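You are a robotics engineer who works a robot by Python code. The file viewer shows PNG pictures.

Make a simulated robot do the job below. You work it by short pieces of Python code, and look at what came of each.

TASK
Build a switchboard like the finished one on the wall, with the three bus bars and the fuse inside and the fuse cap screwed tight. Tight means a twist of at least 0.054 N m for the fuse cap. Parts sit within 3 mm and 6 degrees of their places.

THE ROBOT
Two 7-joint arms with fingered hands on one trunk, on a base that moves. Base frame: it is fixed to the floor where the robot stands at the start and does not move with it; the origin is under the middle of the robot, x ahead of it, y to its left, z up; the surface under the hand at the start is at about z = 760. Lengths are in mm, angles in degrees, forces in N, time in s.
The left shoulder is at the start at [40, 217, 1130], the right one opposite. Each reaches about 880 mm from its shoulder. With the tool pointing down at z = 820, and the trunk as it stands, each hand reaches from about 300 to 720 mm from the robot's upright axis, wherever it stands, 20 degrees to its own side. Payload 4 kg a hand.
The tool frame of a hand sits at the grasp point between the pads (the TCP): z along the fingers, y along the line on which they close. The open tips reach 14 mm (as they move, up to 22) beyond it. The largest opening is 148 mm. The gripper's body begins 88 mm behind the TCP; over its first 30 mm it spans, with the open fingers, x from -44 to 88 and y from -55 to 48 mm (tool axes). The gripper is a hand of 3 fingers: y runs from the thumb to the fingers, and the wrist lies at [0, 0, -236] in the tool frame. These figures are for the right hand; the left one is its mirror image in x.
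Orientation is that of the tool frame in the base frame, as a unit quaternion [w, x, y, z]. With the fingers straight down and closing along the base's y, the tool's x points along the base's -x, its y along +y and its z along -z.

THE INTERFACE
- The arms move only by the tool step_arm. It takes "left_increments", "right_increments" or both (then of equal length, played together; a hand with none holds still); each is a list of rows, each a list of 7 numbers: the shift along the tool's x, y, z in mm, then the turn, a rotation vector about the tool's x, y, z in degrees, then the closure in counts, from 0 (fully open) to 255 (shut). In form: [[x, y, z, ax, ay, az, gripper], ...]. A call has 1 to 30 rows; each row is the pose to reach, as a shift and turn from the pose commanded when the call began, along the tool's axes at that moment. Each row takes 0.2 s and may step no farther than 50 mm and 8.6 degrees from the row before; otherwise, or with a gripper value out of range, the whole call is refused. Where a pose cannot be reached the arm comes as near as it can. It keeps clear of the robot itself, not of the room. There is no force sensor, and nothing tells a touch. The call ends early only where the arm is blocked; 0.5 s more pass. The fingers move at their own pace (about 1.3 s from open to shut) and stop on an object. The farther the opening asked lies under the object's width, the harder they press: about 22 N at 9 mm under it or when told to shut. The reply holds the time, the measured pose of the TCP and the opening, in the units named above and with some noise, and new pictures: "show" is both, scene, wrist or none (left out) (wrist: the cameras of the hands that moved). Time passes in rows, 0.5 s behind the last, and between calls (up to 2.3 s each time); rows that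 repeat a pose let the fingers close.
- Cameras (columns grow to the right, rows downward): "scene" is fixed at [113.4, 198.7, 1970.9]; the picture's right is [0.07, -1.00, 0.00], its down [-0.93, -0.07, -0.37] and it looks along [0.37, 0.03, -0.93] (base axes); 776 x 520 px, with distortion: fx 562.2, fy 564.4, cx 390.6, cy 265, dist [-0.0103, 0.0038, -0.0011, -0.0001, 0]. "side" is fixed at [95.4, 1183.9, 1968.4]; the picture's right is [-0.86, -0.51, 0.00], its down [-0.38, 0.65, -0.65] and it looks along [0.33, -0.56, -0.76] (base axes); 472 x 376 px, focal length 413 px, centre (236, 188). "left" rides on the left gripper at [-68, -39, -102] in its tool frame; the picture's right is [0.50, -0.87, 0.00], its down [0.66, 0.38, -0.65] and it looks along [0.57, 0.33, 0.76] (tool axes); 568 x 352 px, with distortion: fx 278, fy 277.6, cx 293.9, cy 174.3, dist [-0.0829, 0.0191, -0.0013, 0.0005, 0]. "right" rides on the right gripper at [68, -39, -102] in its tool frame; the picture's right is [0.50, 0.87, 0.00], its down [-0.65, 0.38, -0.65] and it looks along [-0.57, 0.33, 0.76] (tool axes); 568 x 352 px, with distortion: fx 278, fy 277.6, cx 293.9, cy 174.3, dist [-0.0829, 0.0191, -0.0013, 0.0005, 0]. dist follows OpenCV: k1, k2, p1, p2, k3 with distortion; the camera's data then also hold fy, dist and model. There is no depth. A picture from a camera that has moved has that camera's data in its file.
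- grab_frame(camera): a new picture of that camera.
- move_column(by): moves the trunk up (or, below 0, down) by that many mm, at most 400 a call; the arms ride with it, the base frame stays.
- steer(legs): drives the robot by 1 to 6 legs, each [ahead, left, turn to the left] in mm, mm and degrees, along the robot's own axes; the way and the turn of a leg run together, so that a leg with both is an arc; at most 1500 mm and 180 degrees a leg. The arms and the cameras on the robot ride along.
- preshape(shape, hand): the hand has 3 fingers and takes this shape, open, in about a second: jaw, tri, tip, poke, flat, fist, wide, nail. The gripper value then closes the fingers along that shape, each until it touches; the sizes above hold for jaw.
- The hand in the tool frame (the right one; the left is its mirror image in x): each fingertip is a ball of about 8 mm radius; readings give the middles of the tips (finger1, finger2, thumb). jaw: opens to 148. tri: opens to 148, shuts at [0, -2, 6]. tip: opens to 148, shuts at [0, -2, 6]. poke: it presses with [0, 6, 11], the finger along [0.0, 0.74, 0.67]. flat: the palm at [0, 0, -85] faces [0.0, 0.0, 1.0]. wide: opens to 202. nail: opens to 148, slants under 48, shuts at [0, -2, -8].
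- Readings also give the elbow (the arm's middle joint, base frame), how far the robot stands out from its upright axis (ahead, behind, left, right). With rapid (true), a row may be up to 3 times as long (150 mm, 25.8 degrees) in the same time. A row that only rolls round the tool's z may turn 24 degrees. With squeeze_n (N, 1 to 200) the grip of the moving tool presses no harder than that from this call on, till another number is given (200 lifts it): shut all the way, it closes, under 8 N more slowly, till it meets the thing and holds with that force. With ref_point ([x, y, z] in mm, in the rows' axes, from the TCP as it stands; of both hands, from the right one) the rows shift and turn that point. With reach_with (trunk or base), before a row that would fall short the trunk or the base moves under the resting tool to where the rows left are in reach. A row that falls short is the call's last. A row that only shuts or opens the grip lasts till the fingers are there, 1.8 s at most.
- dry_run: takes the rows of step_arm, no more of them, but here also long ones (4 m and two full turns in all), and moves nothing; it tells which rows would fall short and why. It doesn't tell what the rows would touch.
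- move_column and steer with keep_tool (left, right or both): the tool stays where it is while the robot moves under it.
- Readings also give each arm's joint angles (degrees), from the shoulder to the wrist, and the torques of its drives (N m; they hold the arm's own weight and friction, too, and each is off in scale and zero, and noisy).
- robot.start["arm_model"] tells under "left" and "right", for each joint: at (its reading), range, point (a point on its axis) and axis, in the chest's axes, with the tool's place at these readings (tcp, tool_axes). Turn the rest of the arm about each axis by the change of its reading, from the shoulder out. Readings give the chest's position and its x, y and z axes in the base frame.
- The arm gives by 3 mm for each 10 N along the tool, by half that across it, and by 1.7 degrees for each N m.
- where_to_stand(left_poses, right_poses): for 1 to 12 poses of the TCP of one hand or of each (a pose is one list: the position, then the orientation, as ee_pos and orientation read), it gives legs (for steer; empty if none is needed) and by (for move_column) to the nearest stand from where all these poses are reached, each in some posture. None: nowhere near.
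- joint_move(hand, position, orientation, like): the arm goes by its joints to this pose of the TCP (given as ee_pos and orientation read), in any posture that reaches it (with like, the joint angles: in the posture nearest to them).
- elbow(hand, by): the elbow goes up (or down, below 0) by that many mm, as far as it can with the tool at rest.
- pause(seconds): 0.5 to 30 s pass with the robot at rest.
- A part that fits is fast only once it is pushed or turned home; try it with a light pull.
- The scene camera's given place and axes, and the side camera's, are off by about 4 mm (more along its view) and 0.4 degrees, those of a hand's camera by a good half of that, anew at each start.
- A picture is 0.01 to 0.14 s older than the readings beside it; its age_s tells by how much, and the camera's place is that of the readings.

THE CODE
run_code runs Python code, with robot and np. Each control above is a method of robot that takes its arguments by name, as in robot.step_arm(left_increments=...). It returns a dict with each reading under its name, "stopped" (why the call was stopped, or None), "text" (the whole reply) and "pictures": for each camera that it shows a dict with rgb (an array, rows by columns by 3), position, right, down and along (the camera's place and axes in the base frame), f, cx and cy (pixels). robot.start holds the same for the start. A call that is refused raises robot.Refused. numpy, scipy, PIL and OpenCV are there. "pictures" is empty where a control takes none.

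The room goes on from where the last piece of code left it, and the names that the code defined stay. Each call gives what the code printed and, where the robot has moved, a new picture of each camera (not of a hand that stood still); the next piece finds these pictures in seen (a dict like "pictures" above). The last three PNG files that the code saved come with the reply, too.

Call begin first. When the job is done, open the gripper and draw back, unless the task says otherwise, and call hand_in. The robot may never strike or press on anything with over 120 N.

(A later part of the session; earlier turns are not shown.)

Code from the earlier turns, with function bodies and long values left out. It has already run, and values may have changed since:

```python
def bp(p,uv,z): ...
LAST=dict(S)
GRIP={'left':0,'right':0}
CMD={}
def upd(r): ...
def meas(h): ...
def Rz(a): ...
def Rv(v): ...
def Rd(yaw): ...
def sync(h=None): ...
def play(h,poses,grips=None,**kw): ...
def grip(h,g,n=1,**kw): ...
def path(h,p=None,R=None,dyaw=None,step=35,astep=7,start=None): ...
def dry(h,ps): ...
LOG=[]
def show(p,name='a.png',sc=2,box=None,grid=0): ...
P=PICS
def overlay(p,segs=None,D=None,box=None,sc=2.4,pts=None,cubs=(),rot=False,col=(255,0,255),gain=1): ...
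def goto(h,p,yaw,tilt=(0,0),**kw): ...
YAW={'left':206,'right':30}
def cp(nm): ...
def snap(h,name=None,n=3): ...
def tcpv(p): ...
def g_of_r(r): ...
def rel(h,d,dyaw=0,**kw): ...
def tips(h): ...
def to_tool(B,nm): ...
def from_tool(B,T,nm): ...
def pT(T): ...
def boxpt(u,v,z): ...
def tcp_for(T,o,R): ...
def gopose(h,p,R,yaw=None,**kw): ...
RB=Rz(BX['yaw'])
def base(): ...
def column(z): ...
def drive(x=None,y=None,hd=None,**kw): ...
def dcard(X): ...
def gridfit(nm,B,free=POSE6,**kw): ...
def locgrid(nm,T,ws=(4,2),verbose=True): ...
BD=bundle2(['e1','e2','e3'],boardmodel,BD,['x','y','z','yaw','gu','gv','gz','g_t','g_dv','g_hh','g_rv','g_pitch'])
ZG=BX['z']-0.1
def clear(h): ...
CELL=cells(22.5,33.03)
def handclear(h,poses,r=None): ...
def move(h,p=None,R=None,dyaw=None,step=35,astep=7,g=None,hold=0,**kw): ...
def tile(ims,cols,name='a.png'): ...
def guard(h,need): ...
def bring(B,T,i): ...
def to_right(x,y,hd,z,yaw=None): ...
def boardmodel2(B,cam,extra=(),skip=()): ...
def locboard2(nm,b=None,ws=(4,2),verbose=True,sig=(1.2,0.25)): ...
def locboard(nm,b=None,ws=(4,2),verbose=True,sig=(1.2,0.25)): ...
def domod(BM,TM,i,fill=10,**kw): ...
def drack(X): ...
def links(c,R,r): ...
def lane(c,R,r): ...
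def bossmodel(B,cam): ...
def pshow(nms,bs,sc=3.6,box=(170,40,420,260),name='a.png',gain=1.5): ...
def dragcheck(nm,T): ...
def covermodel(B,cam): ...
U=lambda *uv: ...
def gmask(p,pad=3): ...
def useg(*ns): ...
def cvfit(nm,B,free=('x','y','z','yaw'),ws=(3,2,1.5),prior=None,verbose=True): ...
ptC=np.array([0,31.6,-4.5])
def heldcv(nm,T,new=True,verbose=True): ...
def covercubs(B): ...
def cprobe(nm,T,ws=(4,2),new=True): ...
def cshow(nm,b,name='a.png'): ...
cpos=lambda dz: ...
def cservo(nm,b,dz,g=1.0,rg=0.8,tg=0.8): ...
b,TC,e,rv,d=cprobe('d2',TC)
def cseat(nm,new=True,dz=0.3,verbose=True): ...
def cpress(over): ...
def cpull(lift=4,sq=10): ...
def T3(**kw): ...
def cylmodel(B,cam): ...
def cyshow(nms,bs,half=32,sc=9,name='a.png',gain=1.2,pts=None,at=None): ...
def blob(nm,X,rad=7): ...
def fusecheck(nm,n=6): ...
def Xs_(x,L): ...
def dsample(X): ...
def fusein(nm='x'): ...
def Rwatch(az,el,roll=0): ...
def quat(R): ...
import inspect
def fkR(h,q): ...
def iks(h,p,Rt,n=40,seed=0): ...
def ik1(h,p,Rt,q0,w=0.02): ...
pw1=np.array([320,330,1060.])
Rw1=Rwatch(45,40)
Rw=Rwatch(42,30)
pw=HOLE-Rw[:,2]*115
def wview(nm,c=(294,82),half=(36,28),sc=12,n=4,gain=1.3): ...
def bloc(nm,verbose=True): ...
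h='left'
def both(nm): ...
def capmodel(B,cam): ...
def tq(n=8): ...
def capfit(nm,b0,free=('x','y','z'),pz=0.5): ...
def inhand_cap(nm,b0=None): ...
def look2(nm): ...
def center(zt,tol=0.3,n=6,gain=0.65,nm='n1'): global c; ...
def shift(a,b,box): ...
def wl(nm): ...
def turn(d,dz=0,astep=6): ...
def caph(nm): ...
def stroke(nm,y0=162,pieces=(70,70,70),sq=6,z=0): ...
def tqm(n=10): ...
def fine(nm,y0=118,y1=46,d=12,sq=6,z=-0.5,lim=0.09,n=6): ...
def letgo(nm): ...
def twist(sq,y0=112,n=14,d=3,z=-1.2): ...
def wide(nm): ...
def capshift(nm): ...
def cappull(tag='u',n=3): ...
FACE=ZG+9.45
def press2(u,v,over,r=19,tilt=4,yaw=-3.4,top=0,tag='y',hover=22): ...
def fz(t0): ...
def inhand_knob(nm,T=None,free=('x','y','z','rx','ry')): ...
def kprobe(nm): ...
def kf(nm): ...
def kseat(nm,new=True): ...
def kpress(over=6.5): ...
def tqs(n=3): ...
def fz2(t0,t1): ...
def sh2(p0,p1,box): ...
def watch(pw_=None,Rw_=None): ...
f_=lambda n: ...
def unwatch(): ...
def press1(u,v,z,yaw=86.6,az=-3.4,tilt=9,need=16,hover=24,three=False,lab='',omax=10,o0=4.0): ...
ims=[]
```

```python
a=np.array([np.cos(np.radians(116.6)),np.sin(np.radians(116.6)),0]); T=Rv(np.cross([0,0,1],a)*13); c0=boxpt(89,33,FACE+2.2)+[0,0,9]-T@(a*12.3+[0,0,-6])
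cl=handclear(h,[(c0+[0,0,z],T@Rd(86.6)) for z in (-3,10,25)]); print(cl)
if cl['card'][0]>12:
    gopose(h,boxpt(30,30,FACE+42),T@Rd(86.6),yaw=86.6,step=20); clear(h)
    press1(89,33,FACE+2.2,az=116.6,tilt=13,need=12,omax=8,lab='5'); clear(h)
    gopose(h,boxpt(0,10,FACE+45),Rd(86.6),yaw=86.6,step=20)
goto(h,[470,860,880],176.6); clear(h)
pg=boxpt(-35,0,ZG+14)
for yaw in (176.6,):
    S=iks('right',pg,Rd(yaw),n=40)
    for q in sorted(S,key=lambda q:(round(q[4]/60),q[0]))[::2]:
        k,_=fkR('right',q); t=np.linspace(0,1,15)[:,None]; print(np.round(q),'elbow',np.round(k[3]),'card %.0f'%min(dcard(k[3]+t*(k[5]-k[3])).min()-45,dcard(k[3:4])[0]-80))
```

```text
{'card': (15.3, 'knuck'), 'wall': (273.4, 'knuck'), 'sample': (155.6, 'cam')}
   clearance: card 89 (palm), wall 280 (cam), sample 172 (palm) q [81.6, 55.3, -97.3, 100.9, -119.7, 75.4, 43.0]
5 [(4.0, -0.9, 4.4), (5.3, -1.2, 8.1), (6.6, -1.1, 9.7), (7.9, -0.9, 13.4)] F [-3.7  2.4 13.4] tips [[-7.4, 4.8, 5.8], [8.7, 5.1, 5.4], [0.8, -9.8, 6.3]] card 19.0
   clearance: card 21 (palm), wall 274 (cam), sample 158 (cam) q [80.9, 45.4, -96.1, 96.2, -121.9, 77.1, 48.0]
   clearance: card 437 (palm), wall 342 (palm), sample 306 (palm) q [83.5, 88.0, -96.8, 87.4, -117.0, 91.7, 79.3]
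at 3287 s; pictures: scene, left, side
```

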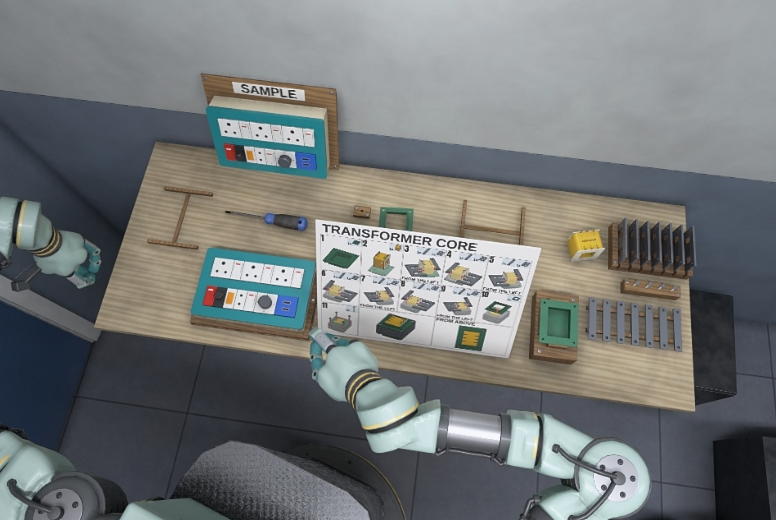

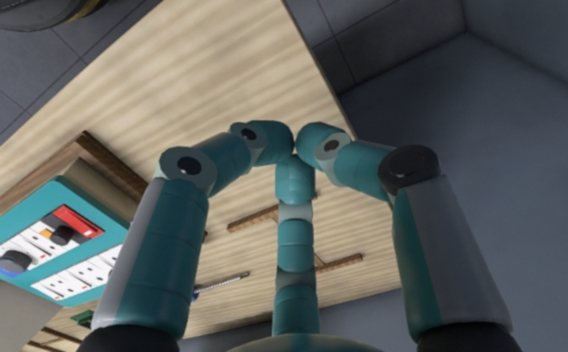

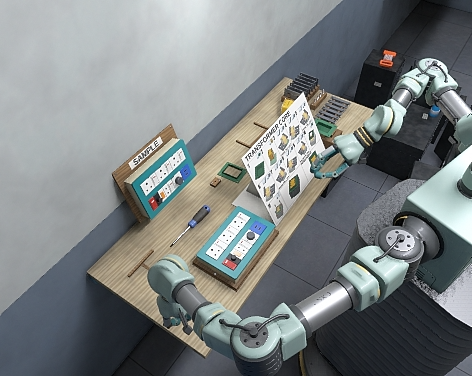

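```python
sc=robot.grab_frame(camera='scene')['pictures']['scene']
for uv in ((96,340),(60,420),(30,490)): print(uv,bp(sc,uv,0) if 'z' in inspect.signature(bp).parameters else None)
def at_stand(x,y,hd,z,fn):
    sv=(LAST['chest position'],LAST['chest axes']); R=Rz(hd); LAST['chest position']=list(np.array([x,y,z])+R@np.array([4,3,0.])); LAST['chest axes']=R.T.tolist()
    try: return fn()
    finally: LAST['chest position'],LAST['chest axes']=sv
pL=boxpt(-32,0,ZG+2); pL2=np.array([470,860,900.])
def test():
    out=[]
    for hh,p,q0 in (('right',pg,[85,20,-90,100,-125,100,-100]),('left',pL,[85,50,-95,105,-125,100,110]),('left',pL2,[85,80,-95,100,-120,100,90])):
        q,e=ik1(hh,p,Rd(176.6),np.array(q0,float)); k,_=fkR(hh,q); t=np.linspace(0,1,15)[:,None]
        out.append('  %s q %s err %.1f elbow %s card %.0f'%(hh,np.round(q).astype(int),e,np.round(k[3]),min(dcard(k[3]+t*(k[5]-k[3])).min()-45,dcard(k[3:4])[0]-80)))
    return '\n'.join(out)
for st in ((0,500,0),(20,520,-10),(0,560,0),(30,480,0),(0,460,10)):
    print(st); print(at_stand(*st,1200,test))
print(robot.where_to_stand(left_poses=[[*map(float,pL),*quat(Rd(176.6))],[*map(float,pL2),*quat(Rd(176.6))]],right_poses=[[*map(float,pg),*quat(Rd(176.6))]])['text'][:400])
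```

```text
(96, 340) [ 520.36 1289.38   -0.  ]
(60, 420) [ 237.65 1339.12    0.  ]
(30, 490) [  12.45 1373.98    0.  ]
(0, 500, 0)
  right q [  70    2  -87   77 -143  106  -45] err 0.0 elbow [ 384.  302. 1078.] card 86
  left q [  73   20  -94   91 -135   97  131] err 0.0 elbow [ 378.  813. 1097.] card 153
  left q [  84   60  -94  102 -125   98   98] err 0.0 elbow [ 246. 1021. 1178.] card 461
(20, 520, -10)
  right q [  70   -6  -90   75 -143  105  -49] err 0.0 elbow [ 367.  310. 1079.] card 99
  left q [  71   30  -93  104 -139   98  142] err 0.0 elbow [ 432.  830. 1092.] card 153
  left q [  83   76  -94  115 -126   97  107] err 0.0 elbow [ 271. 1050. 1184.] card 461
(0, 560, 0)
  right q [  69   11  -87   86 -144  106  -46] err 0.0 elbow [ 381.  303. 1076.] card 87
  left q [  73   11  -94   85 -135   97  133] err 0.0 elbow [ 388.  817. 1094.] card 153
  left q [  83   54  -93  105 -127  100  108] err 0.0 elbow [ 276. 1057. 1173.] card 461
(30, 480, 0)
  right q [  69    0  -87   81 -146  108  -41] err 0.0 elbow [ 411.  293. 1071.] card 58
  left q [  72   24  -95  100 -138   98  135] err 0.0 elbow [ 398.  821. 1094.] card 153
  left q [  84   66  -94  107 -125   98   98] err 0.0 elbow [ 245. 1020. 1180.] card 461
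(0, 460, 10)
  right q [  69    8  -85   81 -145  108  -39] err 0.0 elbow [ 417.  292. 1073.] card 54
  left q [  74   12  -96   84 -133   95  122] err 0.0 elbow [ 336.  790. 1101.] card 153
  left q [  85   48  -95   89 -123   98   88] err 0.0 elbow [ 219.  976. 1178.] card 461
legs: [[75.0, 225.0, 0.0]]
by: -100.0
at 3287 s; pictures: scene, side
```

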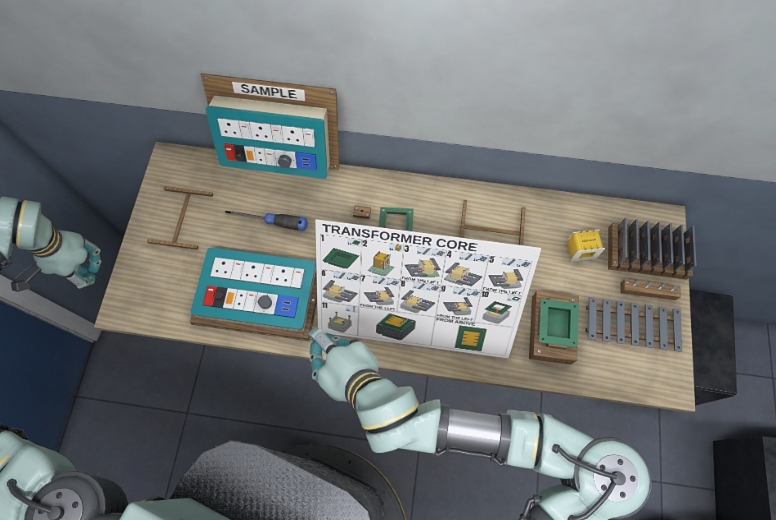

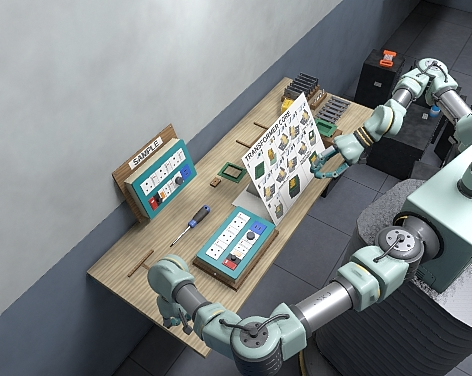

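```python
goto(h,[440,600,980],150)
b=base(); pk=np.array([b[0],b[1],0])+Rz(b[2])@np.array([297,-268,1183.])
upd(robot.joint_move(hand='right',position=list(map(float,pk)),orientation=quat(Rd(b[2]+30)),like=[122.5,59.1,-75.9,126.4,-106.6,144.2,80.2])); sync('right'); YAW['right']=b[2]+30; print(meas('right')[0],LAST['right_joint angles'])
drive(0,540,-5); column(1210); clear('left'); clear('right'); print(CMD['left'][0],YAW,CMD['right'][0],LAST['left_elbow'],LAST['right_elbow'])
```

```text
[ 105.2   53.2 1183.2] [118.9, 59.5, -74.9, 129.6, -105.4, 140.2, 84.9]
base [ -0.6 540.   -4.9] edge gap 360.992
   clearance: card 455 (palm), wall 362 (palm), sample 355 (palm) q [91.2, 67.7, -89.0, 115.0, -125.6, 112.0, 91.4]
   clearance: card 316 (palm), wall 500 (palm), sample 525 (palm) q [118.9, 59.4, -74.8, 129.8, -105.4, 140.2, 85.2]
[448.4 865.9 985.5] {'left': np.float64(166.10494028490777), 'right': np.float64(25.293987498432603)} [ 272.7  250.  1190.7] [246.3, 1063.7, 1213.1] [177.4, 8.1, 1320.2]
at 3300 s; pictures: scene, right, left, side
```

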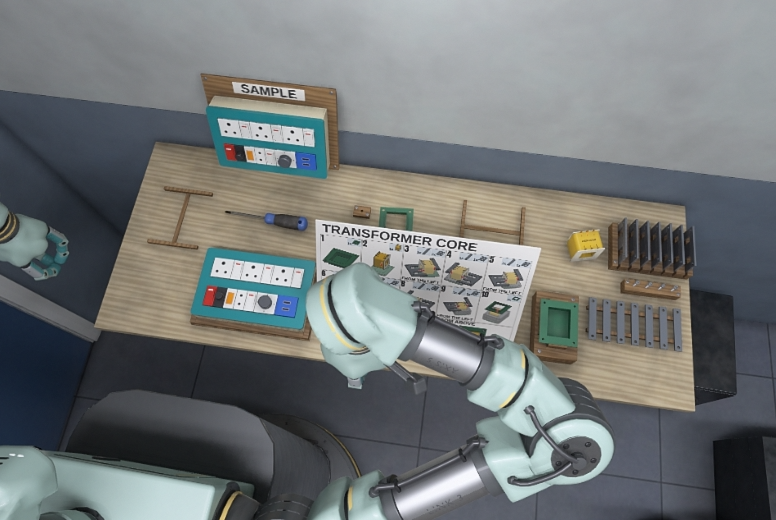

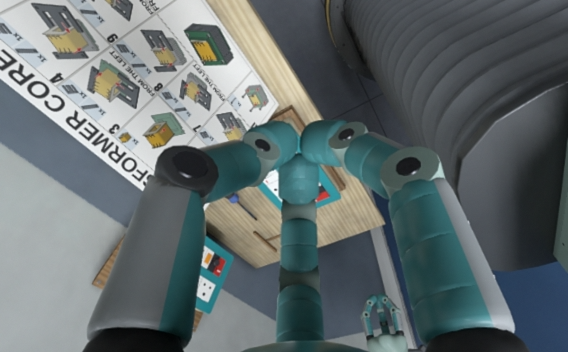

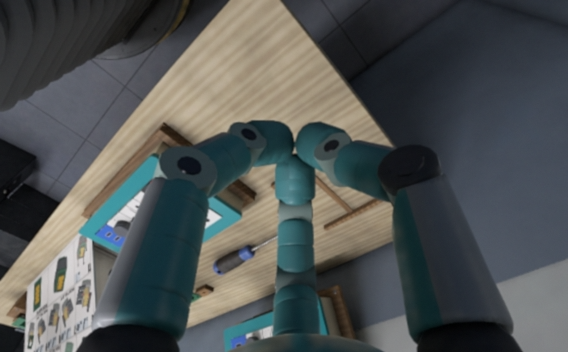

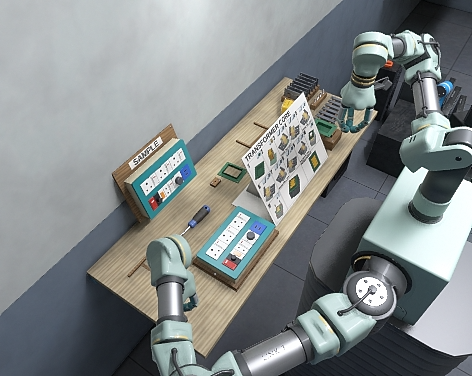

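```python
hr='right'; RW=np.array([330,420,1060.])
ps=path(hr,RW,Rd(176.6),176.6-YAW[hr],step=60,astep=20); ps+=path(hr,boxpt(-35,0,ZG+130),None,None,step=60,start=ps[-1]); ps+=path(hr,boxpt(-35,0,ZG+6),None,None,step=60,start=ps[-1])
t=dry(hr,ps); print(t[:400]); assert 'fall short' not in t
goto(hr,RW,176.6); clear(hr)
goto(hr,boxpt(-35,0,ZG+130),176.6); clear(hr); guard(hr,40)
grip(hr,g_of_r(78),n=2,squeeze_n=200); print(g_of_r(78))
goto(hr,boxpt(-35,0,ZG+36),176.6,step=15,hold=1); clear(hr); tips(hr)
snap(hr,'R1',n=2); c,R=bloc('R1',False); print('vis',(c-boxpt(0,0,ZG))@RB,'meas',(meas(hr)[0]-boxpt(0,0,ZG))@RB,P['R1']['dx'])
q=cp('R1'); s,k,cu=boardmodel2(BD,q['position'],()); overlay(q,s[[x is not None for x in k]],None,(0,0,568,352),3.2).save('a.png')
```

```text
every row is in reach
right fingertips at the last pose, as now bent (base frame): [[492.0, 557.0, 807.0], [476.0, 558.0, 807.0], [485.0, 573.0, 807.0]]
   clearance: card 196 (cam), wall 406 (elbow), sample 375 (cam) q [104.6, 29.7, -87.9, 130.9, -108.9, 108.0, -24.4]
   clearance: card 146 (palm), wall 268 (cam), sample 199 (cam) q [91.8, 3.3, -99.5, 85.0, -117.0, 96.9, -39.3]
13.783783783783784
   clearance: card 115 (fore), wall 269 (cam), sample 167 (cam) q [82.4, 1.8, -103.7, 80.4, -121.8, 89.1, -37.2]
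  w 139.5 tips [[67.0, 39.0, 5.8], [-67.2, 39.0, 5.6], [0.2, -78.6, 6.1]] r [77.52 77.7  78.6 ] tcp-cmd [1.41 1.81 1.12]
vis [-39.84  -0.47  37.52] meas [-37.1    1.39  37.12] [-1.16  3.26  0.5   0.04 -0.24 -0.13]
at 3311 s; pictures: scene, right, side, a.png
```

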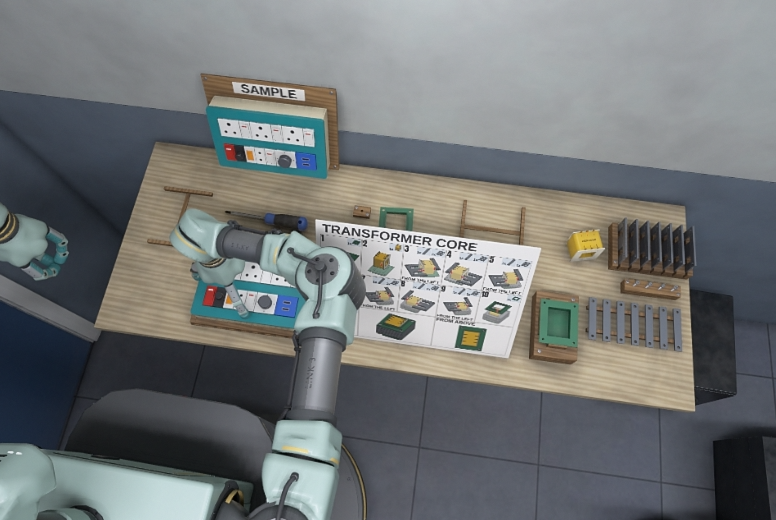

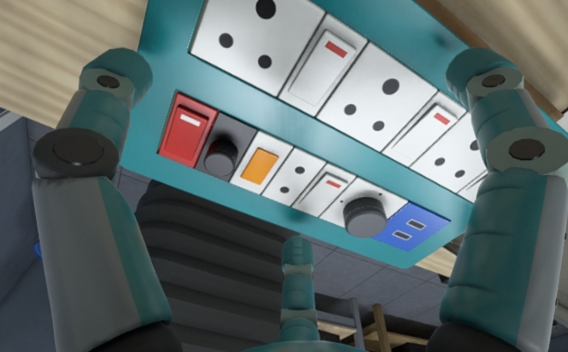

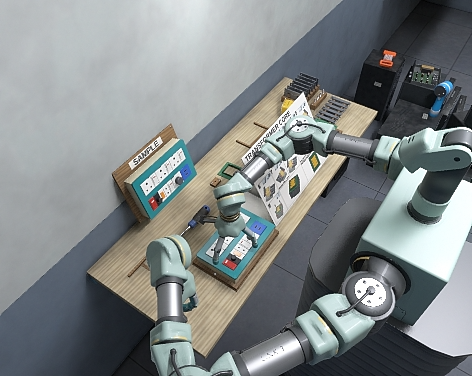

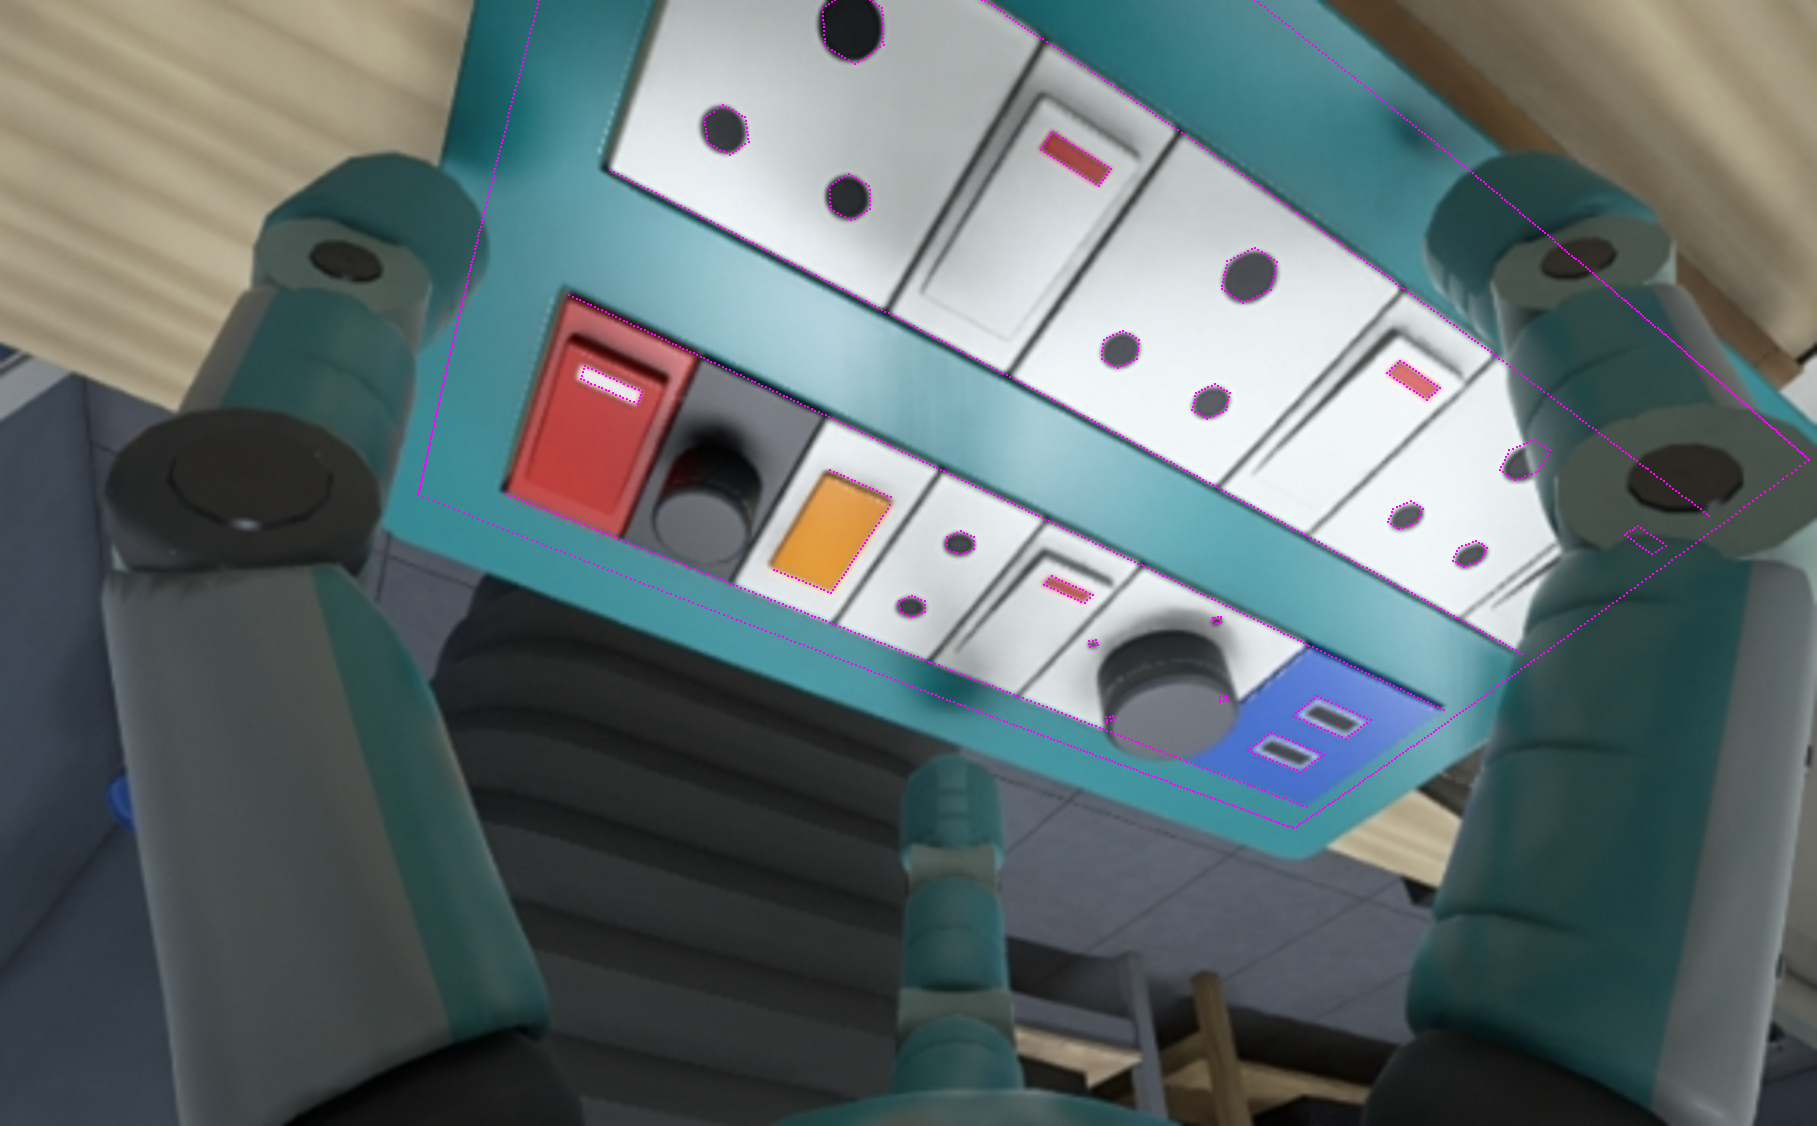

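```python
OFFR=RB@np.array([-2.8,0.8,1.3])
goto(hr,boxpt(-35,0,ZG+130),176.6); goto(hr,RW,176.6); RW2=np.array([310,310,1100.]); goto(hr,RW2,176.6); clear(hr)
upd(robot.preshape(shape='wide',hand='left')); GRIP[h]=0; sync(h); tips(h)
Rg=Rd(176.6); cg=boxpt(0,0,ZG+4.0)-Rg@ptC
gopose(h,cg+[0,0,120],Rg,yaw=176.6); clear(h); guard(h,30)
move(h,cg+[0,0,35],step=15,hold=1); snap(h,'D0',n=2); b,e=cseat('D0',new=False); off=tcpv('D0')[0]-CMD[h][0]; print(off,meas(h)[0]-CMD[h][0]); clear(h)
cshow('D0',b)
```

```text
clearance: card 220 (cam), wall 427 (cam), sample 410 (cam) q [112.6, 50.9, -88.8, 135.5, -103.9, 113.2, -43.1]
  w 163.1 tips [[-93.0, 54.1, -9.2], [93.3, 53.7, -10.2], [-0.5, -100.4, -6.3]] r [107.59 107.65 100.4 ] tcp-cmd [0. 0. 0.]
   clearance: card 142 (palm), wall 306 (palm), sample 213 (palm) q [82.4, 21.9, -86.9, 99.4, -133.2, 111.3, 132.4]
D0 underside [-0.91 -0.62  0.73] rot [-0.5   0.07  0.11] med 0.05 n 250 dx [-0.69  1.43 -0.13  0.04  0.37  0.06]
[-1.08  2.58 -1.59] [-0.59  0.91 -1.28]
   clearance: card 134 (palm), wall 309 (palm), sample 195 (palm) q [73.4, 21.1, -89.5, 95.8, -138.7, 103.9, 133.9]
at 3322 s; pictures: scene, right, left, side, a.png
```

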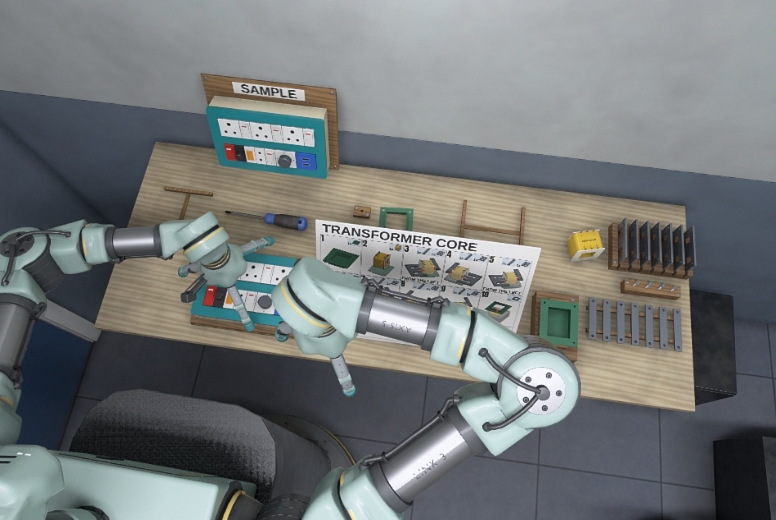

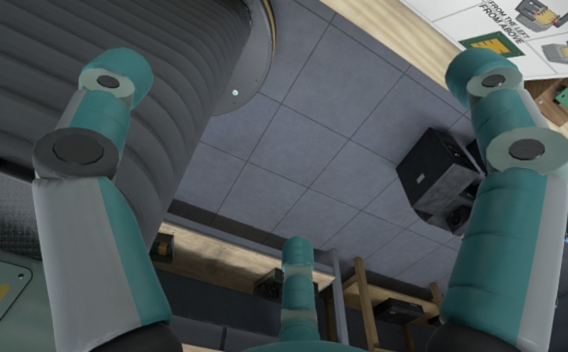

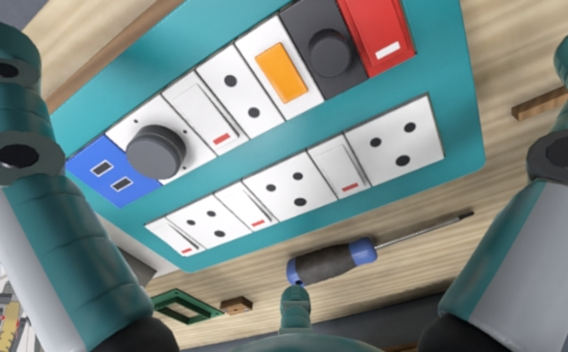

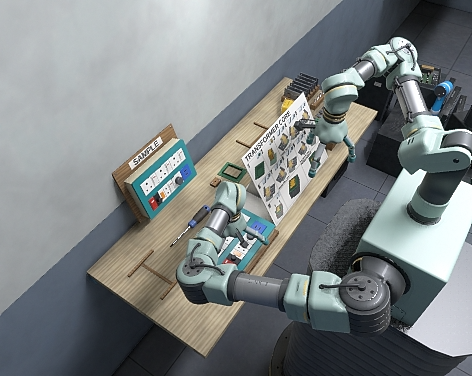

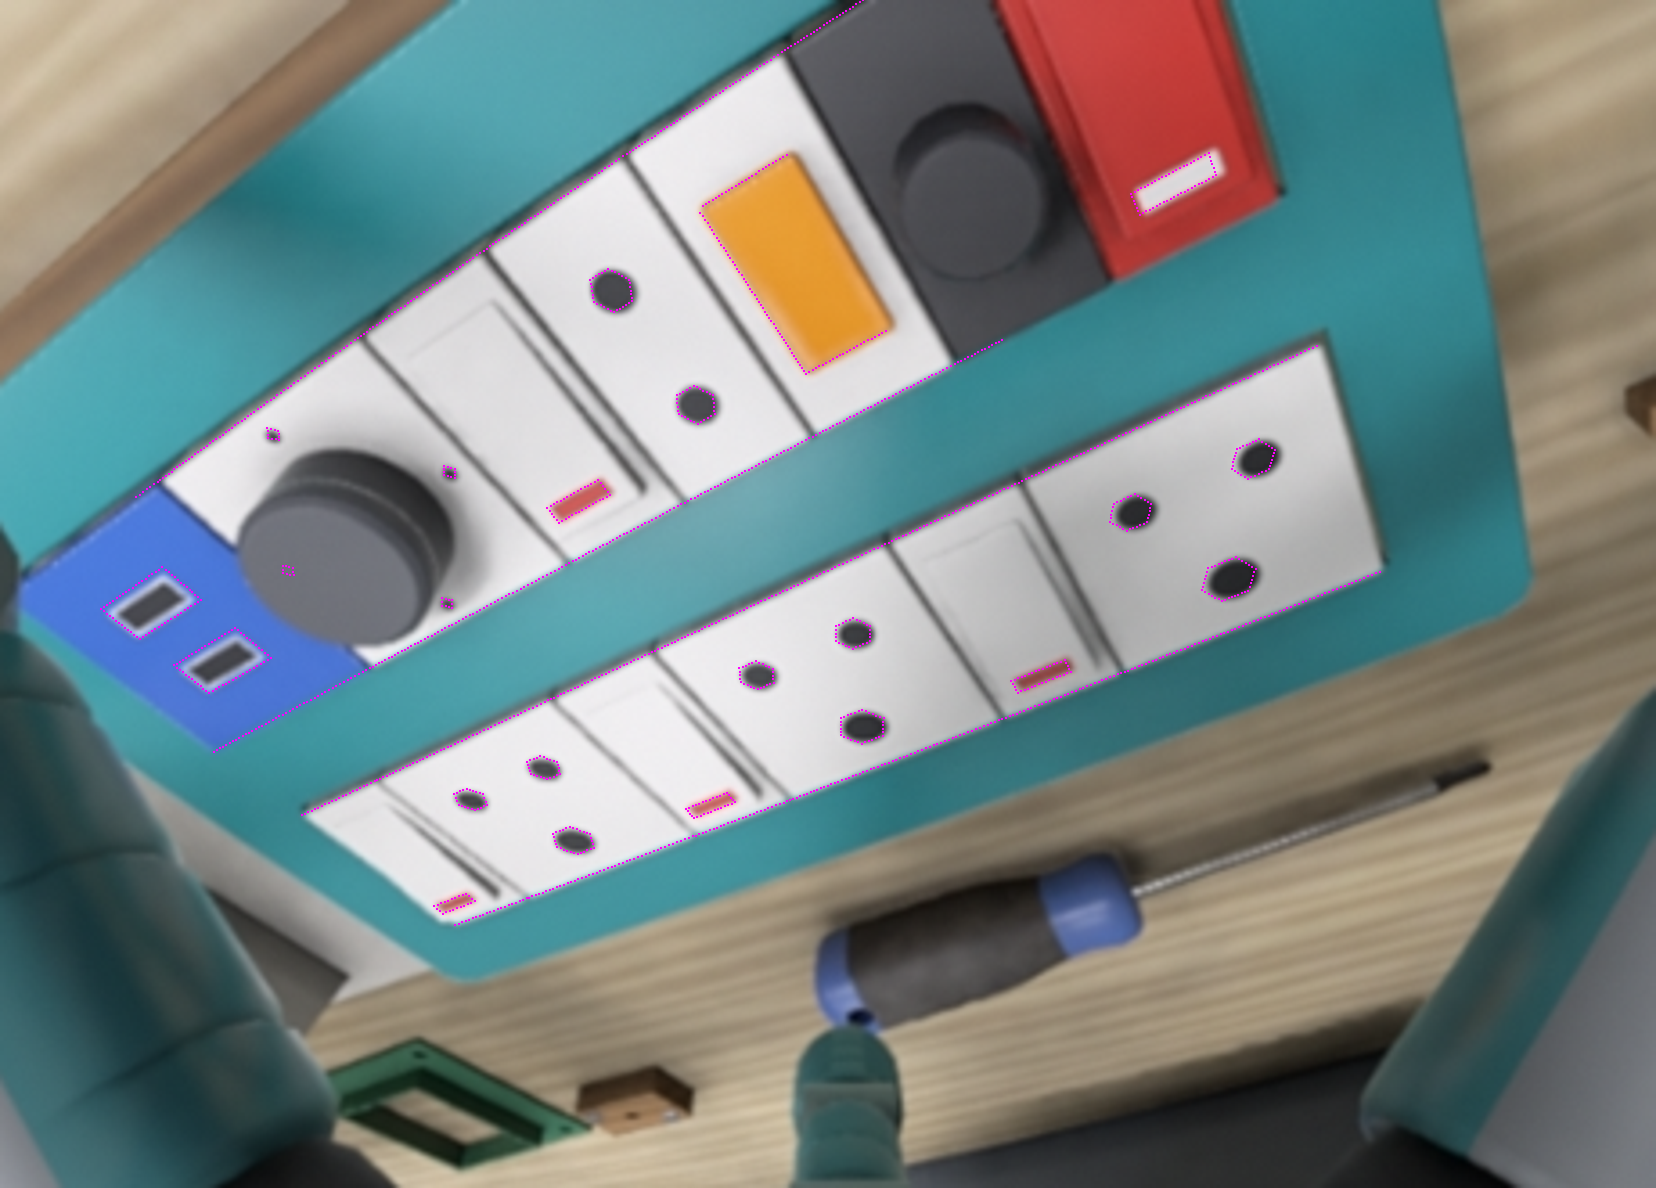

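```python
import inspect
snap(h,'D1'); tips(h); b,e=cseat('D1',new=False)
off=tcpv('D1')[0]-P['D1']['cmd'][0]; print('off',off, 'ptC',ptC, 'TC',TC)
print('cg box',(cg-boxpt(0,0,ZG))@RB)
show(P['D1'],None,2.0,(0,0,568,352)).save('a.png')
r=robot.grab_frame(camera='scene'); 
from PIL import Image
Image.fromarray(r['pictures']['scene']['rgb']).resize((1552,1040)).save('b.png')
```

```text
w 201.4 tips [[-94.4, 55.6, -12.0], [96.6, 55.4, -11.4], [0.4, -108.8, -14.5]] r [109.56 111.36 108.8 ] tcp-cmd [-0.49  1.01 -1.18]
D1 underside [-0.91 -0.62  0.74] rot [-0.5   0.07  0.11] med 0.04 n 250 dx [-0.75  1.38 -0.1   0.04  0.37  0.07]
off [-1.03  2.63 -1.45] ptC [ 0.  31.6 -4.5] TC (array([ 0.16, 34.23, -5.43]), array([[ 0.  ,  1.  ,  0.01],
       [ 1.  , -0.  ,  0.02],
       [ 0.02,  0.01, -1.  ]]))
cg box [-31.6   0.   -0.5]
at 3323 s; pictures: scene, side, a.png, b.png
```

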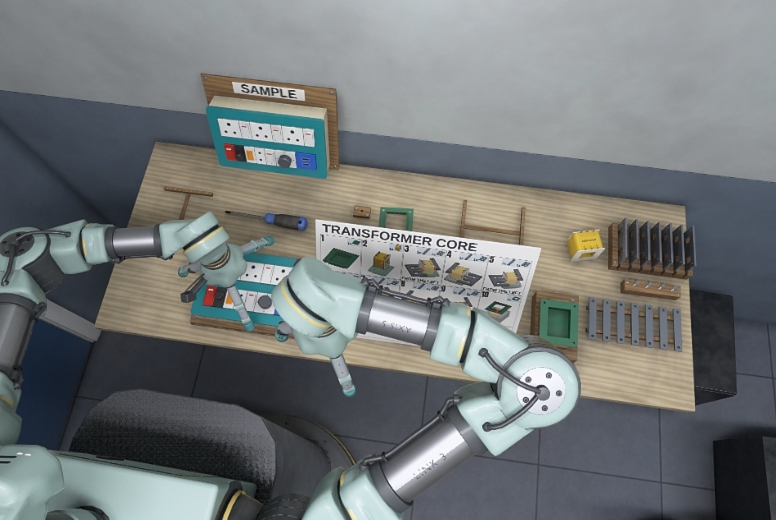

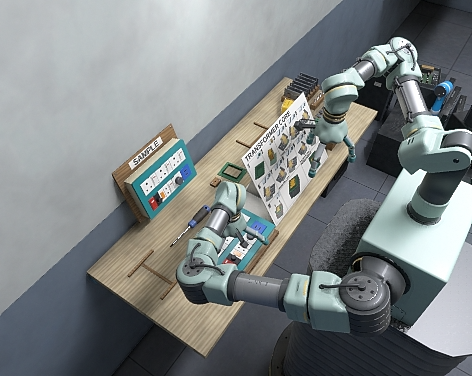

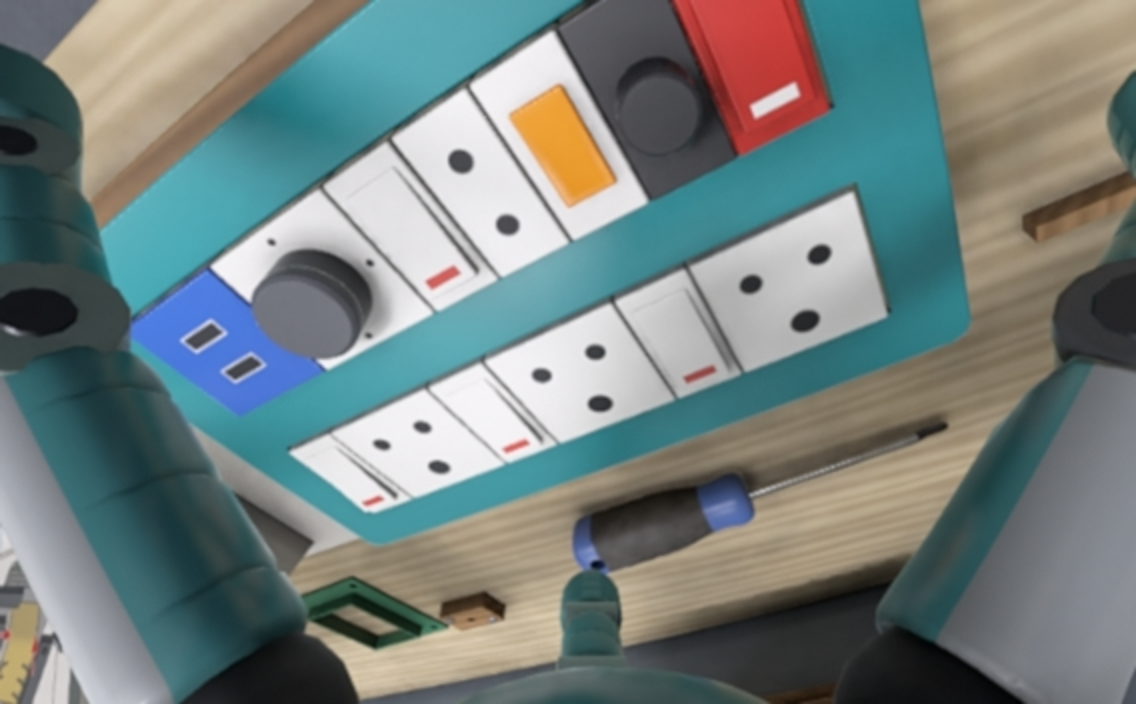

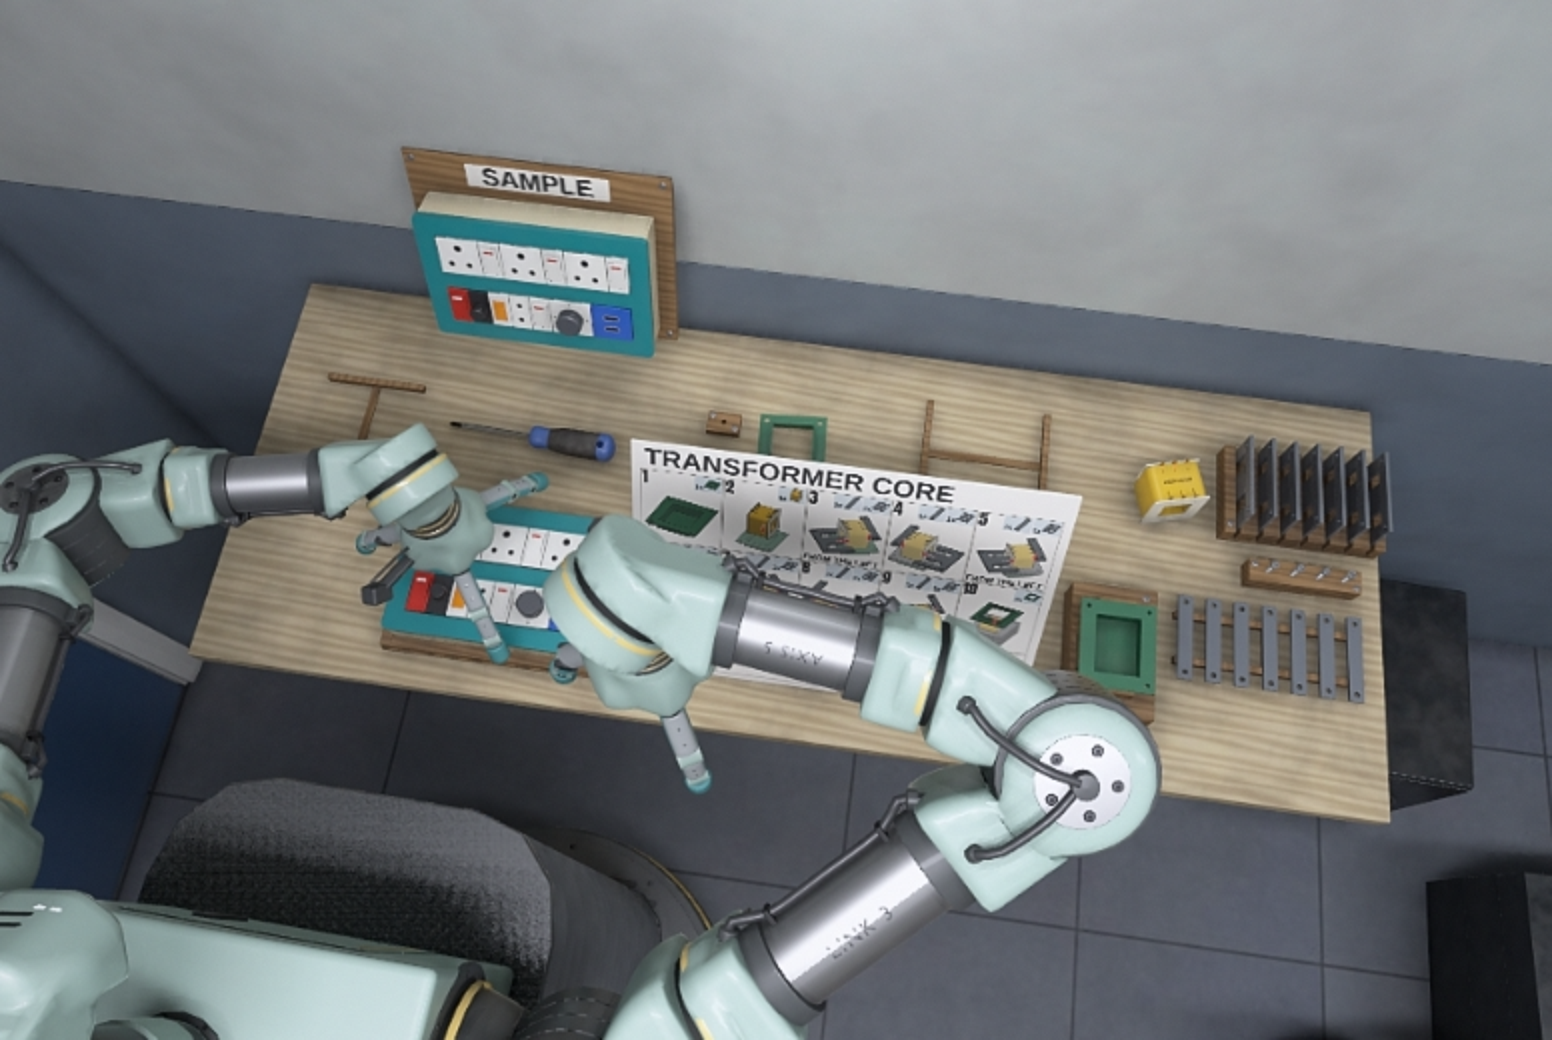

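```python
move(h,cg-off+[0,0,10],step=8); move(h,cg-off,step=3)
snap(h,'D2'); b,e=cseat('D2',new=False); c,R=tcpv('D2'); print('tcp box',(c-boxpt(0,0,ZG))@RB)
grip(h,45,4,squeeze_n=12); tips(h)
b0,e0=cseat('t0'); c,R=tcpv('t0'); print('tcp box',(c-boxpt(0,0,ZG))@RB); T0=to_tool(b0,'t0'); pT(T0)
tile([show(P[n],None,1.5,(0,0,568,352)) for n in ('D2','t0')],2)
```

```text
D2 underside [-0.51 -0.62  0.98] rot [-0.66  0.01  0.14] med 0.06 n 207 dx [-0.94  1.5  -0.05 -0.1   0.3  -0.03]
tcp box [-31.19   1.03   0.56]
  w 181.0 tips [[-84.4, 47.4, -4.2], [83.1, 47.1, -3.0], [0.1, -97.6, -3.8]] r [96.8  95.52 97.6 ] tcp-cmd [1.28 1.34 1.17]
t0 underside [-0.42 -0.59  1.06] rot [-0.73 -0.01  0.1 ] med 0.05 n 138 dx [-1.1   1.52 -0.01 -0.1   0.27 -0.02]
tcp box [-31.67   0.8    1.78]
   in tool: o [-1.35 31.26 -6.71] rot [-0.41  0.1  90.07]
at 3327 s; pictures: scene, left, side, a.png
```

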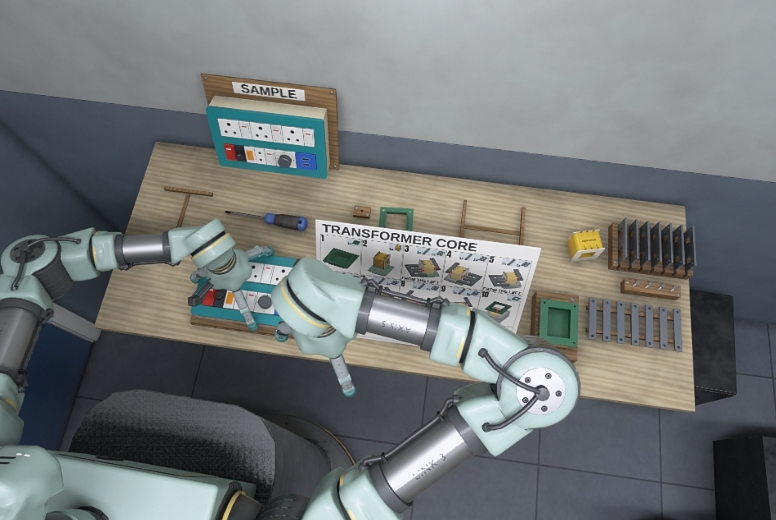

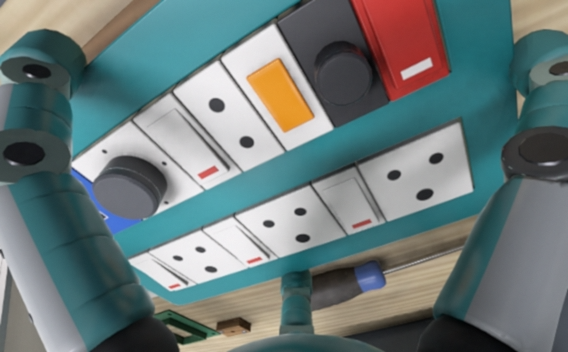

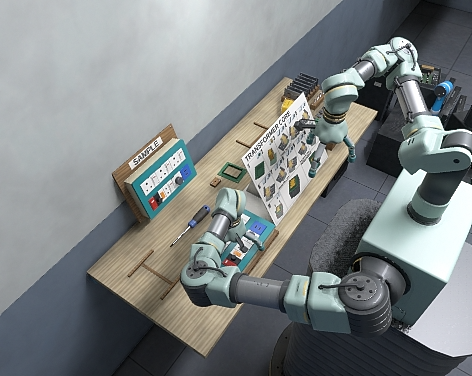

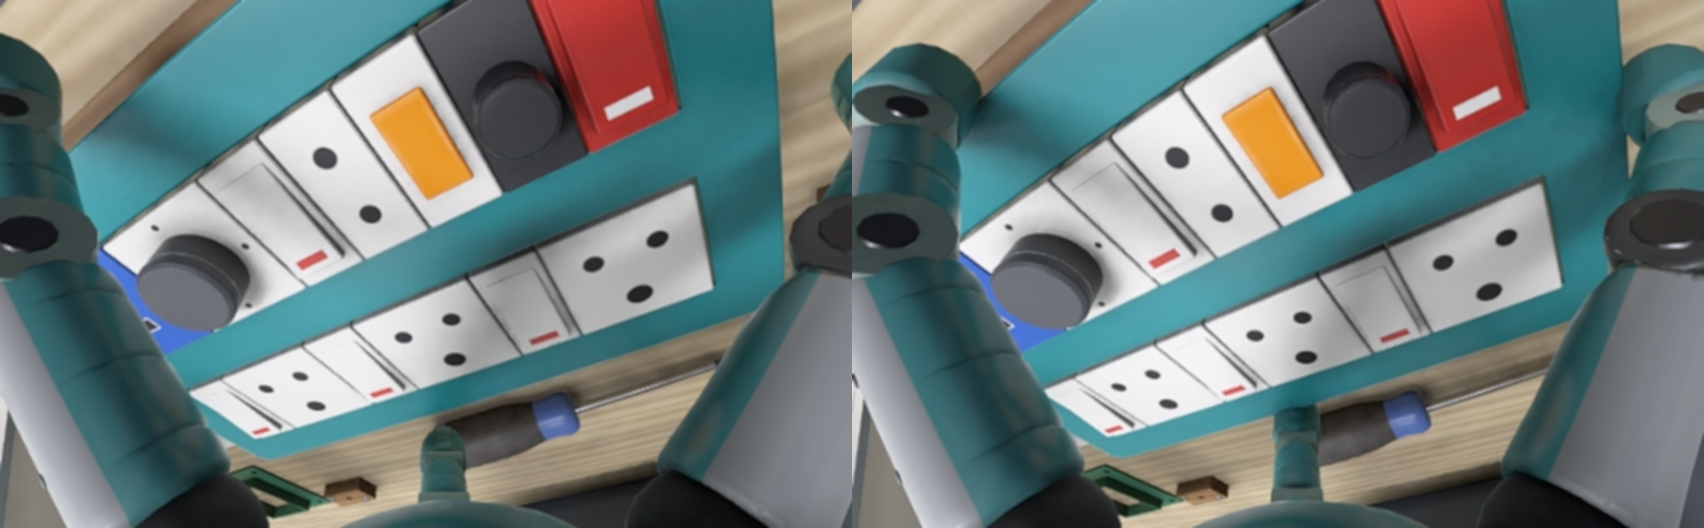

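```python
z0=tcpv('t0')[0][2]-P['t0']['tcp'][2]
def pullstep(dz,nm,est):
    rel(h,[0,0,dz],step=1); b1,e1=cseat(nm,dz=est); z1=tcpv(nm)[0][2]-P[nm]['tcp'][2]
    print('   cover vs modules',e1-e0,'modules rose by %.1f'%(z0-z1),'hand rose %.1f cmd rose %.1f'%(P[nm]['tcp'][2]-P['t0']['tcp'][2],P[nm]['cmd'][0][2]-P['t0']['cmd'][0][2]), LAST['left_fingertips'])
    return b1,e1
b1,e1=pullstep(2,'t1',1.0)
b2,e2=pullstep(2,'t2',1.5)
tile([show(P[n],None,1.5,(0,0,568,352)) for n in ('t1','t2')],2)
```

```text
t1 underside [-0.44 -0.6   1.01] rot [-0.69 -0.03  0.09] med 0.05 n 140 dx [-1.1   1.5  -0.02 -0.15  0.23  0.01]
   cover vs modules [-0.03 -0.01 -0.05] modules rose by 0.0 hand rose 0.4 cmd rose 2.0 [[-84.4, 47.4, -4.2], [83.1, 47.1, -3.0], [0.1, -97.6, -3.8]]
t2 underside [-0.45 -0.6   1.02] rot [-0.7  -0.03  0.09] med 0.04 n 140 dx [-0.55  1.35  0.61 -0.13  0.28 -0.01]
   cover vs modules [-0.04 -0.01 -0.03] modules rose by -0.6 hand rose 0.2 cmd rose 4.0 [[-84.9, 47.5, -3.8], [83.1, 47.1, -3.0], [-0.1, -96.6, -3.5]]
at 3330 s; pictures: scene, side, a.png
```

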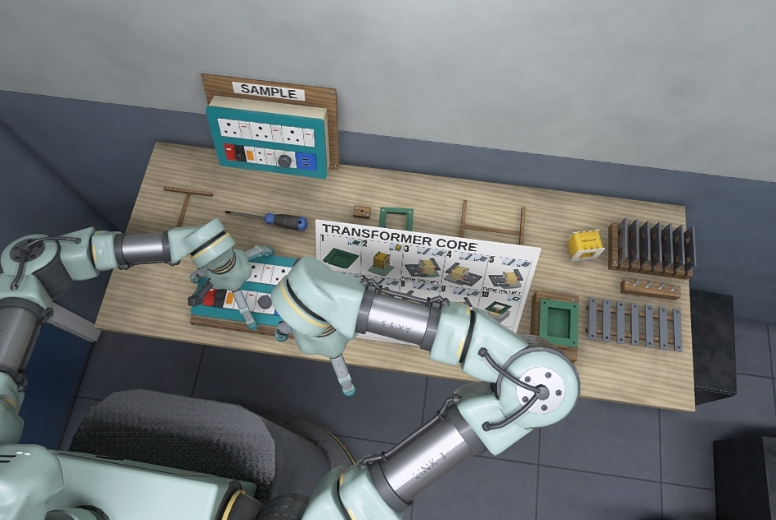

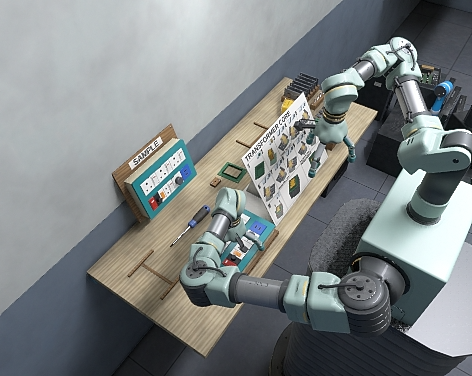

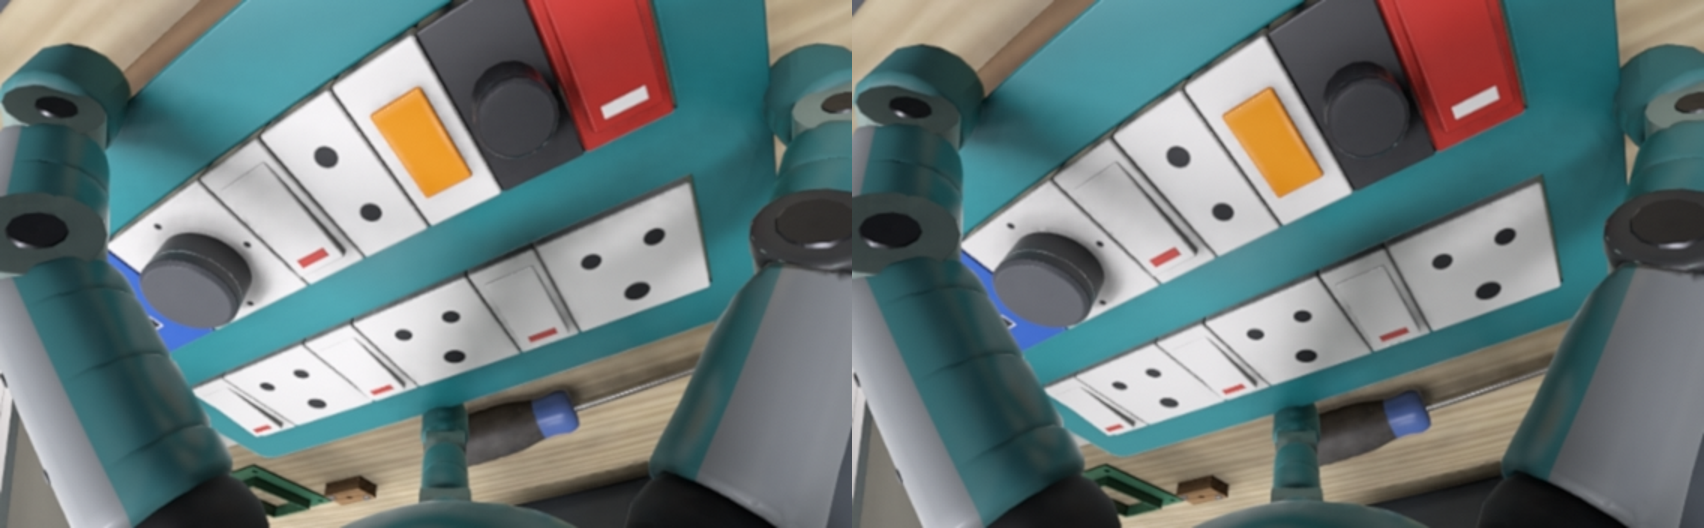

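```python
for i in range(3,7):
    bb,ee=pullstep(2,'t%d'%i,1.5)
    if P['t%d'%i]['tcp'][2]-P['t0']['tcp'][2]>2.5: break
tile([show(P[n],None,1.5,(0,0,568,352)) for n in ('t%d'%(i-1),'t%d'%i)],2)
```

```text
t3 underside [-0.62  0.87 -1.73] rot [0.53 1.35 0.23] med 0.05 n 119 dx [ 0.08  1.36 -0.81  0.94  0.66  0.24]
   cover vs modules [-0.2   1.46 -2.78] modules rose by 0.8 hand rose 2.6 cmd rose 6.0 [[-84.1, 47.1, -3.3], [83.1, 47.1, -3.0], [-0.1, -96.6, -3.5]]
at 3331 s; pictures: scene, side, a.png
```

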